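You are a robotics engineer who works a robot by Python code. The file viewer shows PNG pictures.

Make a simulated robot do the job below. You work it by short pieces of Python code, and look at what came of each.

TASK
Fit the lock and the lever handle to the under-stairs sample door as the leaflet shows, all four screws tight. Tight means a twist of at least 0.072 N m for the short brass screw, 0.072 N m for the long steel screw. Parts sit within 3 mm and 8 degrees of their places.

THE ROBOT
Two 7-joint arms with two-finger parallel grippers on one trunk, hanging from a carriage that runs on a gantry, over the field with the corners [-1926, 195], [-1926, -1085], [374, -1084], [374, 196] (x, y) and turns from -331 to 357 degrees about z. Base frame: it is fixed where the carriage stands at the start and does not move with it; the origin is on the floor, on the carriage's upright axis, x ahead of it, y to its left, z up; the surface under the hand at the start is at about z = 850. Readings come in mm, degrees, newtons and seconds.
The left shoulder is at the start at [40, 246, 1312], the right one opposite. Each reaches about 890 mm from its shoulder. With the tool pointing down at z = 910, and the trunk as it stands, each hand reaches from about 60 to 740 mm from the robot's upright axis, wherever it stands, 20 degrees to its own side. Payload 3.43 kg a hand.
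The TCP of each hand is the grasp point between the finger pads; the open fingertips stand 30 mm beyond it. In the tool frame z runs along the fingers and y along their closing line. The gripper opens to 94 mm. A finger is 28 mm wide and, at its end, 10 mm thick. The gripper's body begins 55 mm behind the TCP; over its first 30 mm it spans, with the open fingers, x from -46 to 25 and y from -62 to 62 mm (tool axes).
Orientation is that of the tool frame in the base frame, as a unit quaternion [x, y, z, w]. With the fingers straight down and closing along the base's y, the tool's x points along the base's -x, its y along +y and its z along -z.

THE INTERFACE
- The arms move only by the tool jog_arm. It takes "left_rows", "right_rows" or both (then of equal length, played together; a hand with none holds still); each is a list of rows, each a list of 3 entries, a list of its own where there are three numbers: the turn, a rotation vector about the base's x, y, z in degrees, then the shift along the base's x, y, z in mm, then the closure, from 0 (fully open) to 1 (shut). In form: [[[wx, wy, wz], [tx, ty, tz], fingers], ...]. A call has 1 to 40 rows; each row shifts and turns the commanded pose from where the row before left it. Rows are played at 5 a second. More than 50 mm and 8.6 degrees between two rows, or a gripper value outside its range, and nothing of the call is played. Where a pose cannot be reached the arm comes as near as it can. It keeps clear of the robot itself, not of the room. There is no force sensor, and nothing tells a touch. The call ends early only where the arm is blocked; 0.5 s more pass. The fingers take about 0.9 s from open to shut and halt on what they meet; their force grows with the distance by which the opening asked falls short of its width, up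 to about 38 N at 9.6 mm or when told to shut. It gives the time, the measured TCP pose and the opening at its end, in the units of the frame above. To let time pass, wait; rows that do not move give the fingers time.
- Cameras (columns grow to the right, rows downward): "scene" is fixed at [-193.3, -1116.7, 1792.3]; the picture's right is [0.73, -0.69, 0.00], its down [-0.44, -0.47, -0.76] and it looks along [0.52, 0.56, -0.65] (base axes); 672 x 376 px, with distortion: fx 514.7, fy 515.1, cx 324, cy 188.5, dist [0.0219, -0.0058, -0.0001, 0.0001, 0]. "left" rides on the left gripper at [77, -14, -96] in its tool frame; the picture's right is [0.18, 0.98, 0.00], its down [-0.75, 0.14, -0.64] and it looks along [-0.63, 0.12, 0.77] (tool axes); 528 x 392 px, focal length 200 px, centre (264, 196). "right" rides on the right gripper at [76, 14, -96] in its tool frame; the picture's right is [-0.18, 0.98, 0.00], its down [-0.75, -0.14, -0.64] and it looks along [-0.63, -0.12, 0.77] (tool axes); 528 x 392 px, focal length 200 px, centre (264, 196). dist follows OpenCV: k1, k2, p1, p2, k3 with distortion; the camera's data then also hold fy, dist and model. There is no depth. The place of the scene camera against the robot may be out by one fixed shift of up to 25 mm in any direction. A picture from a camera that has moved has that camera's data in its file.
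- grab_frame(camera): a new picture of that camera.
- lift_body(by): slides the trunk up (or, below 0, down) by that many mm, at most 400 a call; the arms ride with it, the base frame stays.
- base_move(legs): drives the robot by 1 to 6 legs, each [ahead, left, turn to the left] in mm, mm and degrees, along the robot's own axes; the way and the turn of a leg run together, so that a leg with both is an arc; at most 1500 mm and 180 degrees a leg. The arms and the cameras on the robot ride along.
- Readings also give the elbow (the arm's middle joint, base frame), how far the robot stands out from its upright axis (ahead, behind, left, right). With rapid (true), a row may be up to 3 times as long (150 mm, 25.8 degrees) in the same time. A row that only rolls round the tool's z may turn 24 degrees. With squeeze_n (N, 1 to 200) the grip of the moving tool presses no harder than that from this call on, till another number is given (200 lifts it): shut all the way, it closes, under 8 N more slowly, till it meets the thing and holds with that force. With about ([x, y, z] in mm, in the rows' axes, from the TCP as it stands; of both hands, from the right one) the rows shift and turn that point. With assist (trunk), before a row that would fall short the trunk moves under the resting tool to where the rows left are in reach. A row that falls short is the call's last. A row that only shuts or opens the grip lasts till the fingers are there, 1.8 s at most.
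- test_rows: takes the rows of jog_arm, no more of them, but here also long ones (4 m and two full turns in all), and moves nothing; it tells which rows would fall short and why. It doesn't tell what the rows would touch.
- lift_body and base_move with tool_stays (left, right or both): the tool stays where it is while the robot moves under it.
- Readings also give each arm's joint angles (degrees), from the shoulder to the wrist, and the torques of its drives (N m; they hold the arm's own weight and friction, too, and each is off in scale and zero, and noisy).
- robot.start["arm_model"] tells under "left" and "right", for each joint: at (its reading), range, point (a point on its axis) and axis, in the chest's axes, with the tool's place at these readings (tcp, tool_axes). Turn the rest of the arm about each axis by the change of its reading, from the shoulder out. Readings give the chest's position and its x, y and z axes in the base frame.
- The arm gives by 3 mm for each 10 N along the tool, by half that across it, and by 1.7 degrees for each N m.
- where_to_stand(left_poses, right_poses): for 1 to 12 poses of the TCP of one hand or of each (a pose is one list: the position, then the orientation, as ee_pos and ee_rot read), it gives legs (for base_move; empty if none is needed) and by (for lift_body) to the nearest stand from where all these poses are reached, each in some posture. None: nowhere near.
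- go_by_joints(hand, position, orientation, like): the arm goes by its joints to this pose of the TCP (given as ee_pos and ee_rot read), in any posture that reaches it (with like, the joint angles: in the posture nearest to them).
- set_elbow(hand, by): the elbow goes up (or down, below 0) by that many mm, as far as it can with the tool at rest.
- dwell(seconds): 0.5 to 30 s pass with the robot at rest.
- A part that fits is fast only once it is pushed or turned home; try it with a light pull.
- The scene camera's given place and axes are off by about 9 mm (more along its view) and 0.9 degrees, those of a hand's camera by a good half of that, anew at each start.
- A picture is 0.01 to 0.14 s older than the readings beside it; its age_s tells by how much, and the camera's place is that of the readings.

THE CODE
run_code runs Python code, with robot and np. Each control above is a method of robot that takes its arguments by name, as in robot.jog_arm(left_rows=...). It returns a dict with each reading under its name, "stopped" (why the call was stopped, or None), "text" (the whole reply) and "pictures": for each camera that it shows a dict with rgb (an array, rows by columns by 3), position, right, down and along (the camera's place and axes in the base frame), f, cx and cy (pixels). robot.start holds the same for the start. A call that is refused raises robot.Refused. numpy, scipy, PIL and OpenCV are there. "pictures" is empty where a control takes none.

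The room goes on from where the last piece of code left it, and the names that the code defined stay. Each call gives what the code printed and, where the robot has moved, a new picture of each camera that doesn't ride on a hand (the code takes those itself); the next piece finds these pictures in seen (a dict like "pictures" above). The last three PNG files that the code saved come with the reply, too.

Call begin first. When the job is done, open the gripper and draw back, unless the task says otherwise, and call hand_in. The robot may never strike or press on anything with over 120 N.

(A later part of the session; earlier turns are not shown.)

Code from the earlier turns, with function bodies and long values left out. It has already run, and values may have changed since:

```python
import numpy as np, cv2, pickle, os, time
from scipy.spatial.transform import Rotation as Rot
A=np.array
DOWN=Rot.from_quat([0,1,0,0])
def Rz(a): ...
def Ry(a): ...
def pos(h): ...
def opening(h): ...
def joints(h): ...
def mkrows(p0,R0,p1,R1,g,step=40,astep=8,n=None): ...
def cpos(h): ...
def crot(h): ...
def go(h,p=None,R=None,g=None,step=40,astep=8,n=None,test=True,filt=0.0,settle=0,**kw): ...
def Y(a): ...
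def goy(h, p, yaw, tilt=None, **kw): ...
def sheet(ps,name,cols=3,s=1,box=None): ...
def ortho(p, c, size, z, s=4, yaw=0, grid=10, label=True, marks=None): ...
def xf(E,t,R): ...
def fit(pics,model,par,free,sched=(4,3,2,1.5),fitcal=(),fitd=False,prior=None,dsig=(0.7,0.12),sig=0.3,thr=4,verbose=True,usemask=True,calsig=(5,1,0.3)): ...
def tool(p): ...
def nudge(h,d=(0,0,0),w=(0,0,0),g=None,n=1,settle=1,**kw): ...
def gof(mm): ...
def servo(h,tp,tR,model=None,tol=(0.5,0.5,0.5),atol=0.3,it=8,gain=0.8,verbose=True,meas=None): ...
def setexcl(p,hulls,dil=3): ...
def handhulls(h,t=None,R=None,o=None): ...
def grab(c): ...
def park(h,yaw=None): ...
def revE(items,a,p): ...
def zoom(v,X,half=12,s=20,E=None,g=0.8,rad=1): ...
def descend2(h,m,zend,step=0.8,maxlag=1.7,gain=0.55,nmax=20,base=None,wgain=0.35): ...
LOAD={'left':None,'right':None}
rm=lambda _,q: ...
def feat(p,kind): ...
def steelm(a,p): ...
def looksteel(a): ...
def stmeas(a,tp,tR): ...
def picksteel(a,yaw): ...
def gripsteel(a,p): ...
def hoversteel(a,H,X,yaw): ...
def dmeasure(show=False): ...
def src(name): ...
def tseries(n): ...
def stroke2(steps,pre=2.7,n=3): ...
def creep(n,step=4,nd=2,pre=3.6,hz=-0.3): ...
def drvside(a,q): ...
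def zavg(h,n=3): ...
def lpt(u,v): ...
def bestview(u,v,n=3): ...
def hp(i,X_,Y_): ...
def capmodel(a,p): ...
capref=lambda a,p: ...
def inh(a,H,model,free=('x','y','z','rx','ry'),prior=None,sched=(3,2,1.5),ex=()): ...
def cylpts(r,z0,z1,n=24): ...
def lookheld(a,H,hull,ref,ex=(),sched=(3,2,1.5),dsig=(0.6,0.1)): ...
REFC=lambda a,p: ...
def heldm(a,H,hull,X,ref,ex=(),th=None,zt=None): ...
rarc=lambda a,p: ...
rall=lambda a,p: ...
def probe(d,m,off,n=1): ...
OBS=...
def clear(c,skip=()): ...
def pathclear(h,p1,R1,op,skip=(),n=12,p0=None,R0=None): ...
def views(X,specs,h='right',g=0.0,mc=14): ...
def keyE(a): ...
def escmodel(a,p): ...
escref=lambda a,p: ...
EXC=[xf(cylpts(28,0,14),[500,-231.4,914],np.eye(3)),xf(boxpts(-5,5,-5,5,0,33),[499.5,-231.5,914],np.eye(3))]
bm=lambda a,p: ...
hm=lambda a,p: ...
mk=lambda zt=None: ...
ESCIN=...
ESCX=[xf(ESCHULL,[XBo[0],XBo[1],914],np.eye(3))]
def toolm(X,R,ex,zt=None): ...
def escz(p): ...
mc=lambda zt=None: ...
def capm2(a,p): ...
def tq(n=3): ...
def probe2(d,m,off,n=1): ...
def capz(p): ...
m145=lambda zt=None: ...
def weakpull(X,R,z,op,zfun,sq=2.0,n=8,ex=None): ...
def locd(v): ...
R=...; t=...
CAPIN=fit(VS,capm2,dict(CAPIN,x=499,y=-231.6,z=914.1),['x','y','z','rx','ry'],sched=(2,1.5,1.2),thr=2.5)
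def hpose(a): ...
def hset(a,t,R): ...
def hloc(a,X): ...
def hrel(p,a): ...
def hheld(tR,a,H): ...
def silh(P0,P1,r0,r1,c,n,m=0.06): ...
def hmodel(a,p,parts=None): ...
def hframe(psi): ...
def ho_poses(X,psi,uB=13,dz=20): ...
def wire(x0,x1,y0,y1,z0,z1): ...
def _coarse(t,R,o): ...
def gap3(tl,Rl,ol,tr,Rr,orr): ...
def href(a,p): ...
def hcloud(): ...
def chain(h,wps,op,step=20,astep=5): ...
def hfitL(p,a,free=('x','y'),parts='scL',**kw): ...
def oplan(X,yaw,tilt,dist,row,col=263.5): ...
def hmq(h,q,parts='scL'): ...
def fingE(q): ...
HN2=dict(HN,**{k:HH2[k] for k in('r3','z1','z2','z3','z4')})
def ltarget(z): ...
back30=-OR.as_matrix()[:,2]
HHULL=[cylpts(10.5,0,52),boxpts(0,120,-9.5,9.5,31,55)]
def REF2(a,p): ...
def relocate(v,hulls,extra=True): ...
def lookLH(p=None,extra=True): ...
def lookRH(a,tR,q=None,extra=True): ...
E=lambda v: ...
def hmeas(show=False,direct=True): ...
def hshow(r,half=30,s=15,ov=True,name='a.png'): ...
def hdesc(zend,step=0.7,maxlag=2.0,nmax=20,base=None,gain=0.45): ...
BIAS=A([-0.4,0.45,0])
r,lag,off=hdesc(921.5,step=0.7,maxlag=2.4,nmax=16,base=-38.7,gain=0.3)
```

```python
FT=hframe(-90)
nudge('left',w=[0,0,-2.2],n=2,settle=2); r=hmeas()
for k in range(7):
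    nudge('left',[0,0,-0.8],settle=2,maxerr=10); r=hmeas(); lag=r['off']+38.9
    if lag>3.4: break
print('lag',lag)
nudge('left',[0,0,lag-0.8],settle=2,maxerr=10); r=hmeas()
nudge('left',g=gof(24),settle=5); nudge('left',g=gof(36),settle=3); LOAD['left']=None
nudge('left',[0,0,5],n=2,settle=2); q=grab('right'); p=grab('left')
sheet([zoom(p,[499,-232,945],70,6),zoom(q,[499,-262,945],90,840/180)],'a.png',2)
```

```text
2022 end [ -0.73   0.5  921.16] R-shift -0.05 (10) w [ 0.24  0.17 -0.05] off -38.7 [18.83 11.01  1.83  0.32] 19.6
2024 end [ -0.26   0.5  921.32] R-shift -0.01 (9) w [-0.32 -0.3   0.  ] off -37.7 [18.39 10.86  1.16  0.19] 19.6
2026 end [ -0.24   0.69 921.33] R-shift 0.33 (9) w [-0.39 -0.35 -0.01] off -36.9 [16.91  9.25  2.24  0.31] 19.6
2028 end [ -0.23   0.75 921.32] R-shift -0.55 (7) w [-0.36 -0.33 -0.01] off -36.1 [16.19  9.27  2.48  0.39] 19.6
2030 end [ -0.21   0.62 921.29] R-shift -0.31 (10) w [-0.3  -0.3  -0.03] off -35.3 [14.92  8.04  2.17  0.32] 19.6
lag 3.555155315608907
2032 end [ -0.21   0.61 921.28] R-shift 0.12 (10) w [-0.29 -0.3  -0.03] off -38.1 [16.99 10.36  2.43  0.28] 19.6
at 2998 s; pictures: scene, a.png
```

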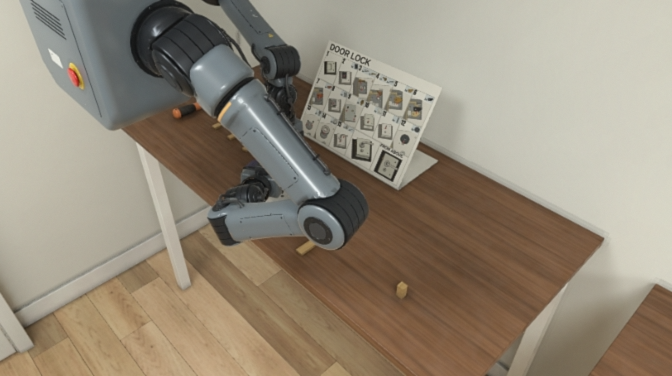

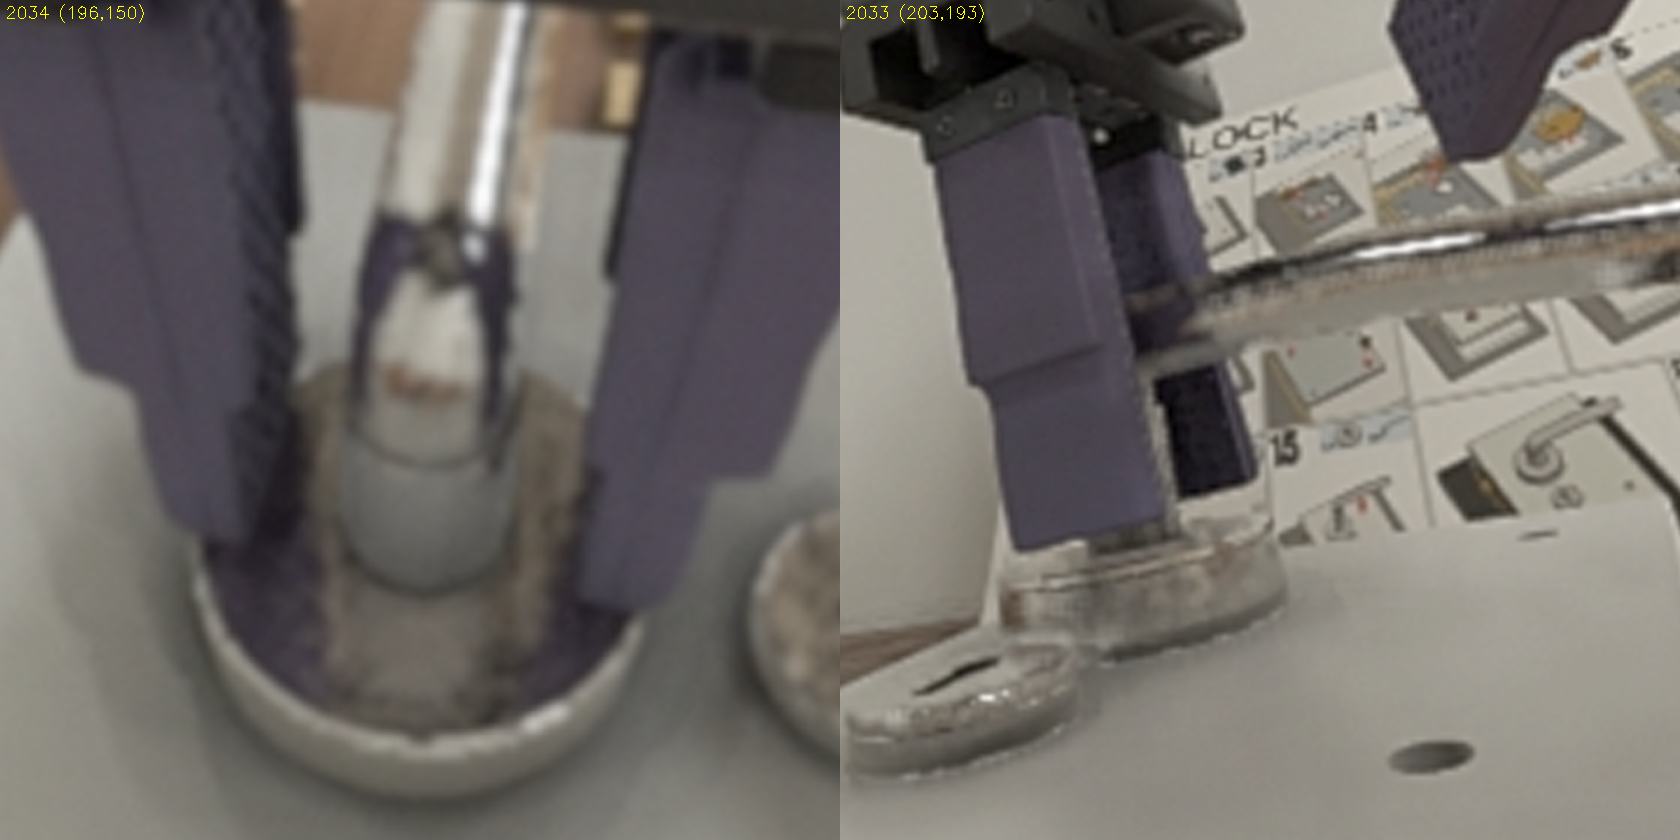

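```python
go('left',cpos('left')+[0,0,70],step=10,filt=0.6)
goy('left',[470,-60,1090],-110,g=0.0,step=20,filt=0.6); park('left')
OBS['neck']=(487,511,-244,-220,976); OBS['lever']=(488,510,-350,-230,977)
q0=grab('right')
go('right',cpos('right')+back30*20+[0,0,70],step=12,filt=0.6)
XL=A([499,-275,955.])
VF=[q0]+views(XL,[(40,40,235,290),(90,25,235,300),(135,35,235,290),(180,25,225,290),(225,20,230,290)],mc=18)
HF_=hset(dict(HN2,key=11,s0=8.5),[498.6,-231.8,921.1],hframe(-90))
for v in VF: relocate(v,handhulls('right',*tool(v))[:4]+[xf(h,*hpose(HF_)) for h in HHULL],extra=False); print(v['loc'],end=' ')
for v in VF: setexcl(v,handhulls('right',*tool(v))[:4],1)
HF_=fit(VF,lambda a,p:hmodel(a,p,'sLe'),HF_,['x','y','z','wx','wy','wz'],sched=(4,3,2,1.5),thr=2.5)
t,R=hpose(HF_); print(t,np.degrees(Rot.from_matrix(R@hframe(-90).T).as_rotvec()),hloc(HF_,[115,0,41]))
sheet([zoom(v,XL-[0,0,10],85,3.5,E=hmodel(HF_,v,'sLe')) for v in VF],'a.png',3)
```

```text
Traceback (most recent call last):
  File "code319", line 7, in <module>
    VF=[q0]+views(XL,[(40,40,235,290),(90,25,235,300),(135,35,235,290),(180,25,225,290),(225,20,230,290)],mc=18)
            ~~~~~^^^^^^^^^^^^^^^^^^^^^^^^^^^^^^^^^^^^^^^^^^^^^^^^^^^^^^^^^^^^^^^^^^^^^^^^^^^^^^^^^^^^^^^^^^^^^^^
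  File "code268", line 18, in views
    go(h,vp,vR,g,step=25,astep=7,settle=2,filt=0.6); out.append(grab(h)); print(out[-1]['id'],s_,np.round(vp),c,joints(h))
    ~~^^^^^^^^^^^^^^^^^^^^^^^^^^^^^^^^^^^^^^^^^^^^^
RuntimeError: right hand would fall short: row 3, 4, 5, 6 (row 3: joint 3, 4 at its end (1 is at the shoulder); short by 9.0 mm and 5.0 degrees; the last pose is in reach with the trunk moved by 50.0 mm; with assist the robot looks for a place from which the rows are in reach)
at 3006 s; pictures: scene
```

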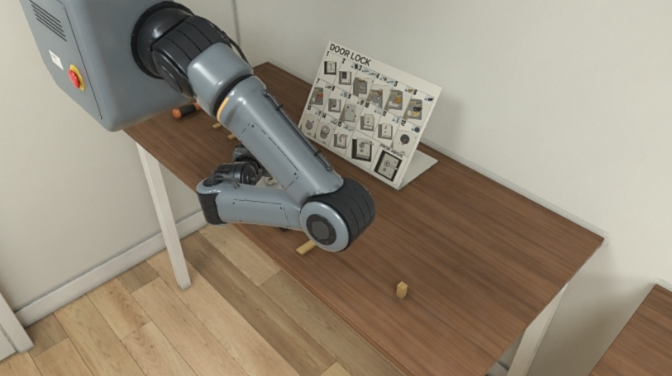

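```python
print(pos('right'),joints('right'))
for P_,yw,tl_ in [([480,-340,1070],80,65),([500,-340,1065],90,55),([470,-330,1060],70,55),([520,-360,1070],100,70)]:
    R_=Rz(yw)*Ry(-tl_)*DOWN; rows=mkrows(cpos('right'),crot('right'),P_,R_,0,20,6,None); print(P_,yw,tl_,pathclear('right',P_,R_,94),robot.test_rows(right_rows=rows)['text'][:160])
```

```text
[ 400.5 -295.5 1072.3] [  19.1   61.  -116.1  138.8   70.1   -6.7   12.2]
[480, -340, 1070] 80 65 (69.6, 'lever') every row is in reach
[500, -340, 1065] 90 55 (66.3, 'lever') every row is in reach
[470, -330, 1060] 70 55 (55.2, 'lever') every row is in reach
[520, -360, 1070] 100 70 (72.0, 'lever') every row is in reach
at 3006 s; pictures: scene
```

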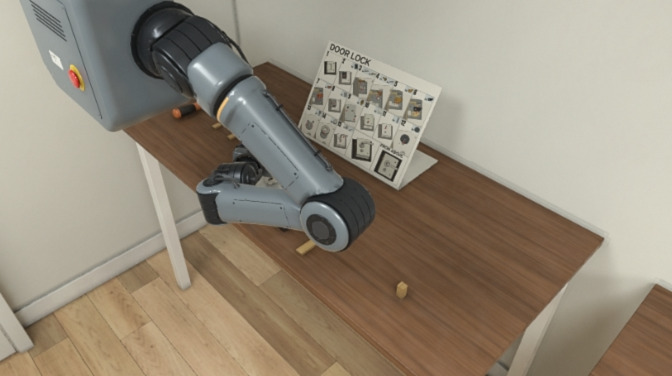

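```python
q1=grab('right')
go('right',[500,-340,1065],Rz(90)*Ry(-55)*DOWN,0.0,step=20,astep=6,filt=0.6)
VF=[q0,q1]
for s_ in [(100,35,225,295),(135,40,225,290),(180,25,215,290),(220,15,220,290)]:
    try: VF+=views(XL,[s_],mc=18)
    except RuntimeError as ex: print(s_,str(ex)[:120])
HF_=hset(dict(HN2,key=11,s0=8.5),[498.6,-231.8,921.1],hframe(-90))
for v in VF: relocate(v,handhulls('right',*tool(v))[:4]+[xf(h,*hpose(HF_)) for h in HHULL],extra=False); print(v['loc'],end=' ')
for v in VF: setexcl(v,handhulls('right',*tool(v))[:4],1)
HF_=fit(VF,lambda a,p:hmodel(a,p,'sLe'),HF_,['x','y','z','wx','wy','wz'],sched=(4,3,2,1.5),thr=2.5)
t,R=hpose(HF_); print(t,np.degrees(Rot.from_matrix(R@hframe(-90).T).as_rotvec()),hloc(HF_,[115,0,41]))
sheet([zoom(v,XL-[0,0,10],85,3.5,E=hmodel(HF_,v,'sLe')) for v in VF],'a.png',3)
```

```text
2037 (100, 35, 225, 295) [ 513. -321. 1071.] (65.0, 'lever') [ 78.   62.3 -99.4 121.3 -50.2   9.1  45.9]
2038 (135, 40, 225, 290) [ 545. -314. 1062.] (53.5, 'lever') [  84.3   43.2 -105.3   97.3  -65.2   33.2   10. ]
2039 (180, 25, 215, 290) [ 523. -270. 1067.] (53.4, 'lever') [  95.7   21.6 -117.3  100.5  -70.    25.2  -13.6]
2040 (220, 15, 220, 290) [ 501. -266. 1074.] (58.2, 'lever') [ 101.4   15.9 -120.2  112.7  -69.7   12.3  -37.2]
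(43, 0.08, [0.44, 0.21, 0.21]) (13, 0.35, [0.67, 0.7, 0.43]) (67, 0.04, [0.29, 0.21, 0.23]) (30, 0.06, [0.25, 0.25, 0.4]) (59, 0.06, [0.22, 0.29, 0.24]) (64, 0.04, [0.3, 0.32, 0.22]) n 474 med|r| 0.28 x=498.42(0.12) y=-231.45(0.04) z=920.83(0.07) wx=0.29(0.05) wy=-0.51(0.20) wz=0.70(0.05)
[ 498.42 -231.45  920.83] [ 0.29 -0.51  0.7 ] [ 499.47 -346.65  961.24]
at 3016 s; pictures: scene, a.png
```

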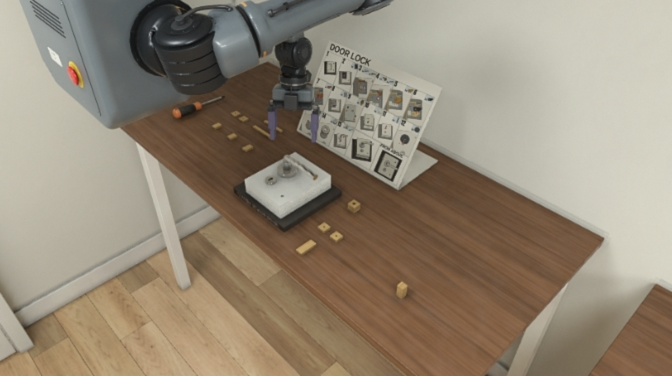

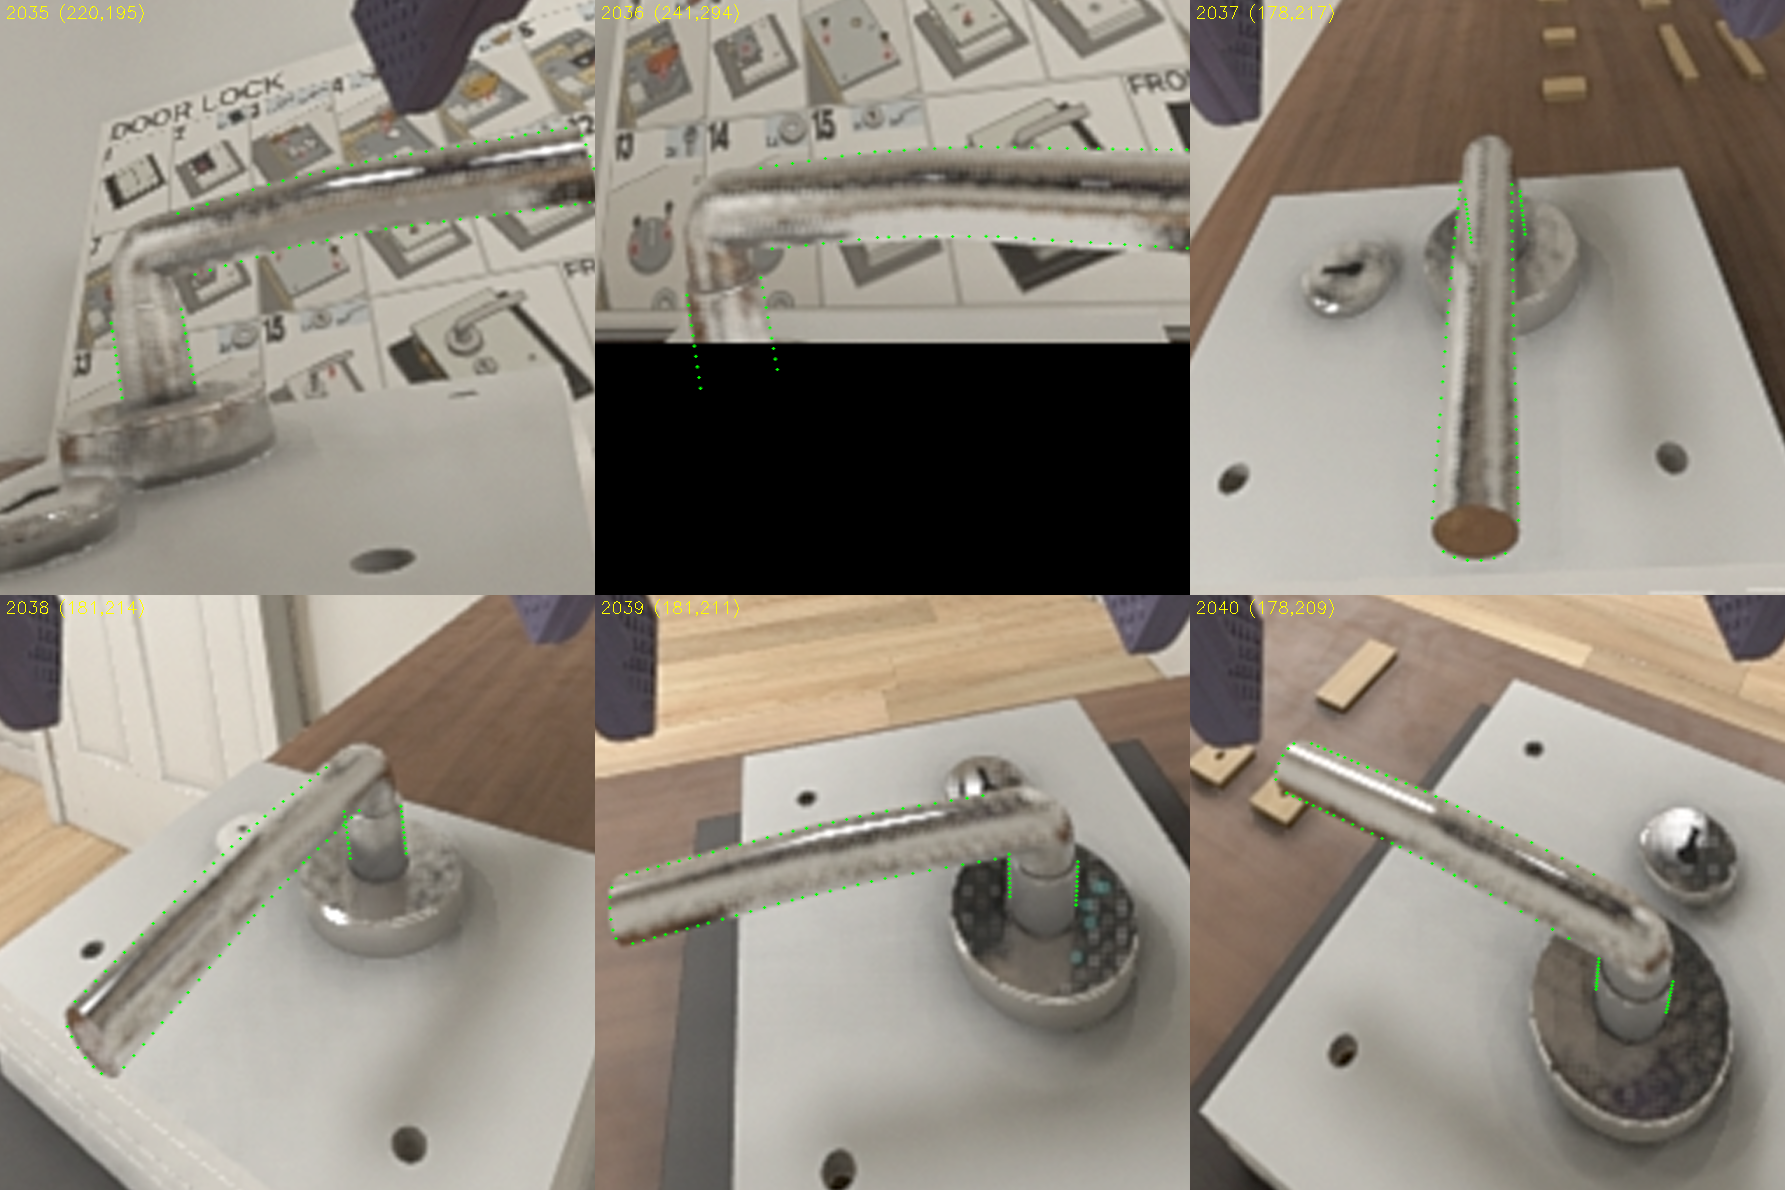

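```python
goy('right',[498.5,-231.0,1040],180,g=1.0,step=15,settle=4,filt=0.6)
EXH=EXC+ESCX+[xf(h,*hpose(HF_)) for h in HHULL]; XPH=A([498.4,-231.0])
nudge('right',[0,0,-27],n=5,settle=2)
p,e,w=servo('right',None,None,meas=toolm(XPH,Y(180),EXH,zt=978),tol=(0.7,0.7,1.2),atol=0.5,gain=0.6)
mt=toolm(XPH,Y(180),EXH); TB=tq(3)
p,lag,off=descend2('right',mt,967,step=0.8,maxlag=2.2,nmax=16,gain=0.25)
for k in range(7):
    p,lag=probe2(-1.0,mt,off)
    if lag>7.5: break
p,lag=probe2(lag-0.5,mt,off,n=4)
nudge('right',[0,0,50],n=7,settle=1)
```

```text
servo 2 e [0.13 0.12 0.3 ] w [-0.19 -0.28  0.01] (74, 0.07, [0.22, 0.31, 0.16]) id 2043
0 2045 tip [  0.54   1.   976.6 ] w [-0.15 -0.23] lag -0.3 [17.88  7.54  0.43 -0.08  0.06] 0.0
1 2046 tip [  0.51   0.07 975.97] w [-0.19 -0.27] lag 0.0 [18.43  7.63  0.27 -0.2   0.08] 0.0
2 2047 tip [  1.4   -0.26 974.94] w [0.26 0.07] lag -0.2 [17.64  7.59  0.68 -0.04  0.02] 0.0
3 2048 tip [  0.52   0.3  973.96] w [0.14 0.13] lag -0.3 [17.81  7.51  0.56 -0.1   0.09] 0.0
4 2049 tip [  0.53   0.23 973.98] w [0.14 0.12] lag 0.6 [18.05  7.61  0.77 -0.1   0.07] 0.0
5 2050 tip [  0.3    0.03 973.33] w [0.26 0.11] lag 0.6 [18.23  7.66  0.29 -0.17  0.05] 0.0
6 2051 tip [  0.59   0.22 972.34] w [-0.3   0.08] lag 0.4 [18.45  7.53  0.39 -0.18  0.11] 0.0
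7 2052 tip [  0.46  -0.4  972.05] w [-0.37  0.15] lag 0.8 [16.98  6.77  1.04 -0.27  0.06] 0.0
8 2053 tip [  0.45  -0.31 972.01] w [-0.07 -0.13] lag 1.6 [17.2   6.12  0.67 -0.51  0.04] 0.0
9 2054 tip [  0.43  -0.34 971.99] w [-0.07 -0.09] lag 2.4 [16.31  5.48  0.53 -0.56  0.07] 0.0
2055 [  0.48  -0.34 971.96] [ 0.06 -0.07] lag 3.3 [-2.91 -2.34 -0.06  0.02] 0.0
2056 [  0.52  -0.39 971.98] [ 0.   -0.16] lag 4.3 [-2.89 -3.2  -0.84 -0.22] 0.0
2057 [  0.53  -0.37 971.94] [ 0.03 -0.18] lag 5.3 [-3.38 -3.72 -1.17 -0.19] 0.0
2058 [  0.44  -0.42 972.  ] [ 0.04 -0.14] lag 6.4 [-4.03 -4.24 -1.54 -0.12] 0.0
2059 [  0.53  -0.39 971.89] [ 0.16 -0.25] lag 7.3 [-3.74 -3.62 -2.08  0.22] 0.0
2060 [  0.53  -0.36 971.85] [ 0.21 -0.27] lag 8.2 [-4.23 -4.21 -2.27  0.33] 0.0
2061 [ -0.06  -0.55 972.03] [-0.04 -0.02] lag 0.7 [-1.7  -1.05  0.95 -0.01] 0.0
at 3040 s; pictures: scene
```

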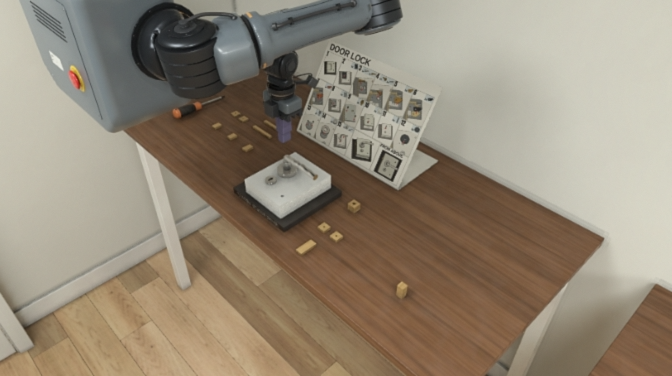

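```python
go('right',cpos('right')+[0,0,20],g=0.0,settle=4,filt=0.6)
VF=[]
XL2=A([480,-255,940.])
for s_ in [(220,12,235,290),(180,15,235,290),(135,30,235,290),(90,25,245,290)]:
    try: VF+=views(XL2,[s_],mc=18)
    except RuntimeError as ex: print(s_,str(ex)[:120])
HUL=[xf(h,*hpose(HF_)) for h in HHULL]
for v in VF: relocate(v,handhulls('right',*tool(v))[:4]+HUL,extra=False); setexcl(v,handhulls('right',*tool(v))[:4],1)
HF2=fit(VF,lambda a,p:hmodel(a,p,'sLe'),dict(HF_,key=12),['x','y','z','wx','wy','wz'],sched=(3,2,1.5),thr=2.5)
print(hpose(HF2)[0],np.degrees(Rot.from_matrix(hpose(HF2)[1]@hframe(-90).T).as_rotvec()))
for v in VF: setexcl(v,handhulls('right',*tool(v))[:4]+HUL,1)
C2_=fit(VF,lambda a,p:revE([('far',a['Rt'],a['H'],75,20),('near',a['R'],0,60,14),('side',a['R'],2,a['R'],a['H']-3,3)],a,p),dict(CAPIN),['x','y','z'],sched=(2,1.5),thr=2.5)
E2_=fit(VF,escmodel,dict(ESCIN),['x','y','z','th'],sched=(2,1.5),thr=2.5)
sheet([ortho(VF[1],[485,-255],230,914,s=3,grid=0),np.asarray(zoom(VF[3],XL2,115,3))],'a.png',2)
go('right',cpos('right')+[0,0,20],Y(110),0.0,step=20,astep=6,filt=0.6); park('right')
print(pos('left'),pos('right'),opening('left'),opening('right'))
s1=robot.grab_frame(camera='scene')['pictures']['scene']['rgb']; s0=robot.start['pictures']['scene']['rgb']
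sheet([np.asarray(s0)[30:340,110:480],np.asarray(s1)[30:340,110:480]],'b.png',2,s=2.5)
```

```text
2062 (220, 12, 235, 290) [ 483. -247. 1072.] (63.6, 'lever') [ 101.    14.9 -117.2  116.7  -70.     9.3  -31.3]
2063 (180, 15, 235, 290) [ 494. -250. 1072.] (62.1, 'lever') [  97.4   23.1 -113.6  113.7  -68.7   13.4   -1.1]
2064 (135, 30, 235, 290) [ 517. -286. 1064.] (53.9, 'lever') [  88.1   42.  -108.1  109.7  -60.7   19.9   22.9]
2065 (90, 25, 245, 290) [ 484. -298. 1075.] (55.1, 'lever') [  84.3   57.9 -104.3  132.2  -53.4   -6.6   68.6]
n 314 med|r| 0.29 x=499.46(0.13) y=-231.38(0.07) z=920.84(0.16) wx=0.13(0.11) wy=-1.81(0.22) wz=0.88(0.05)
[ 499.46 -231.38  920.84] [ 0.13 -1.81  0.88]
n 90 med|r| 0.18 x=498.51(0.06) y=-231.60(0.07) z=913.82(0.13)
n 182 med|r| 0.20 x=441.65(0.07) y=-231.68(0.06) z=914.53(0.09) th=-0.65(0.77)
[ 431.9  221.3 1072.3] [ 429.7 -538.1 1073. ] 93.9 94.0
at 3052 s; pictures: scene, a.png, b.png
```

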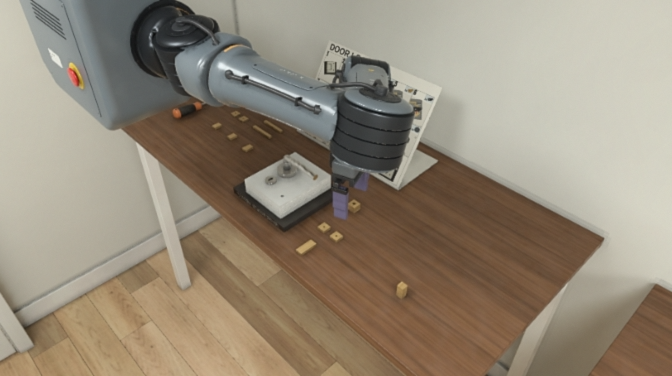

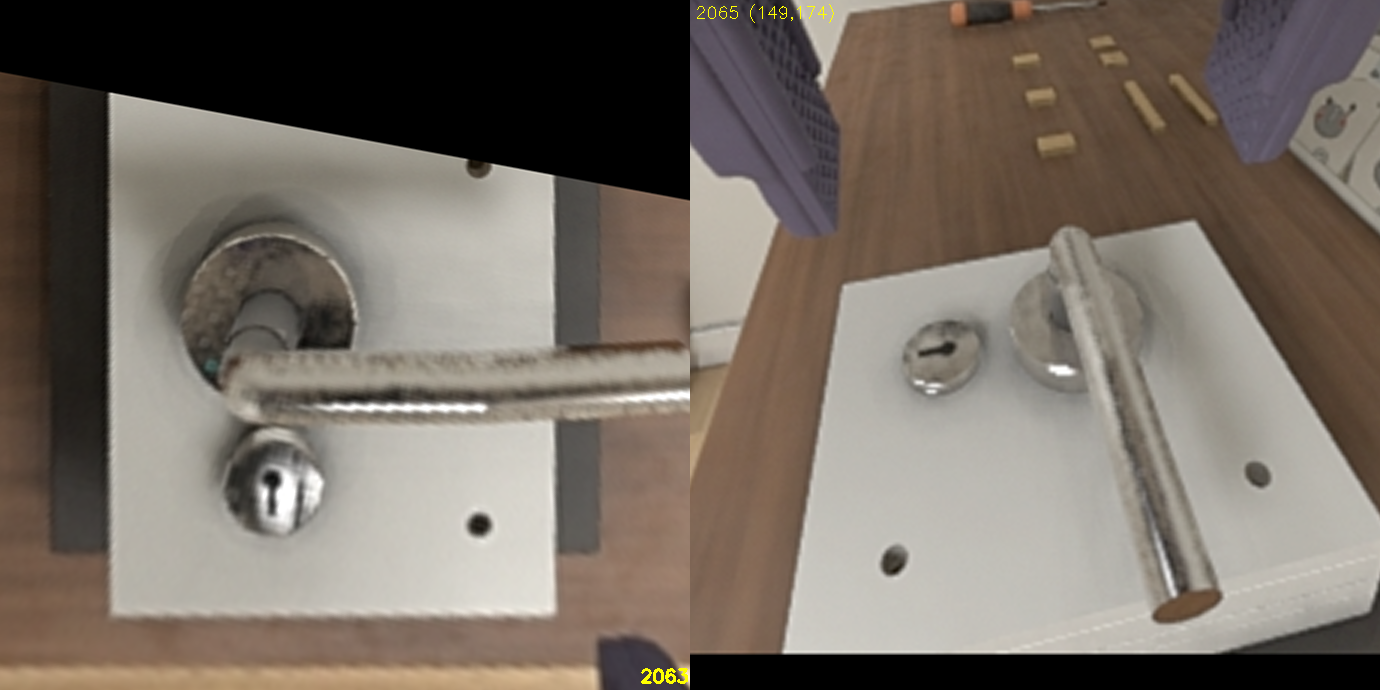

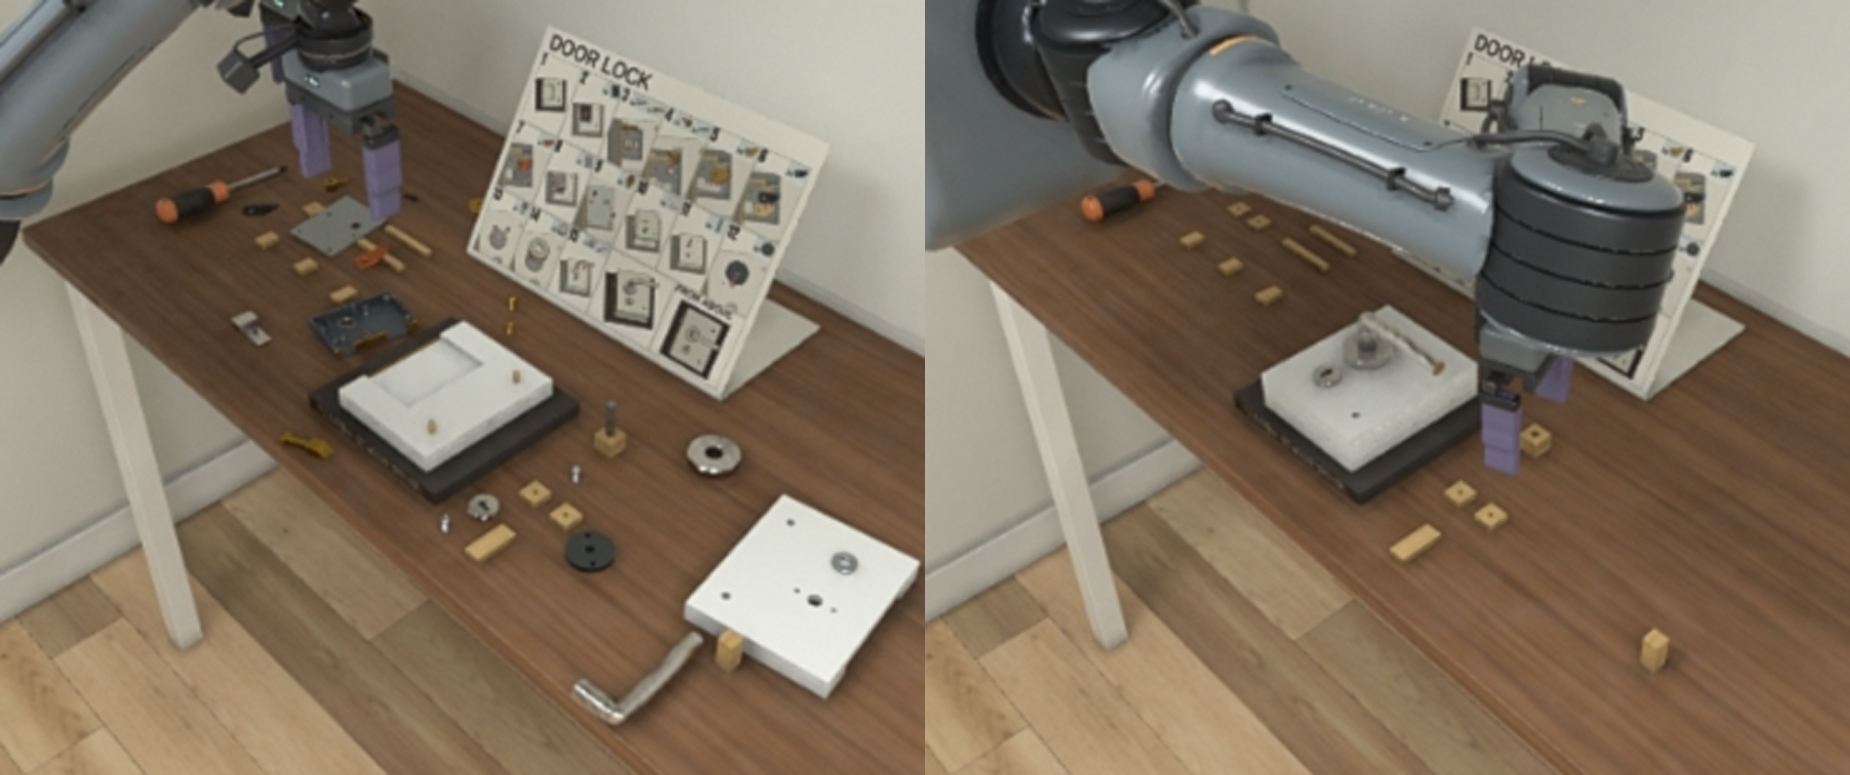

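Request:
hand_in()

```text
Handed in.
```

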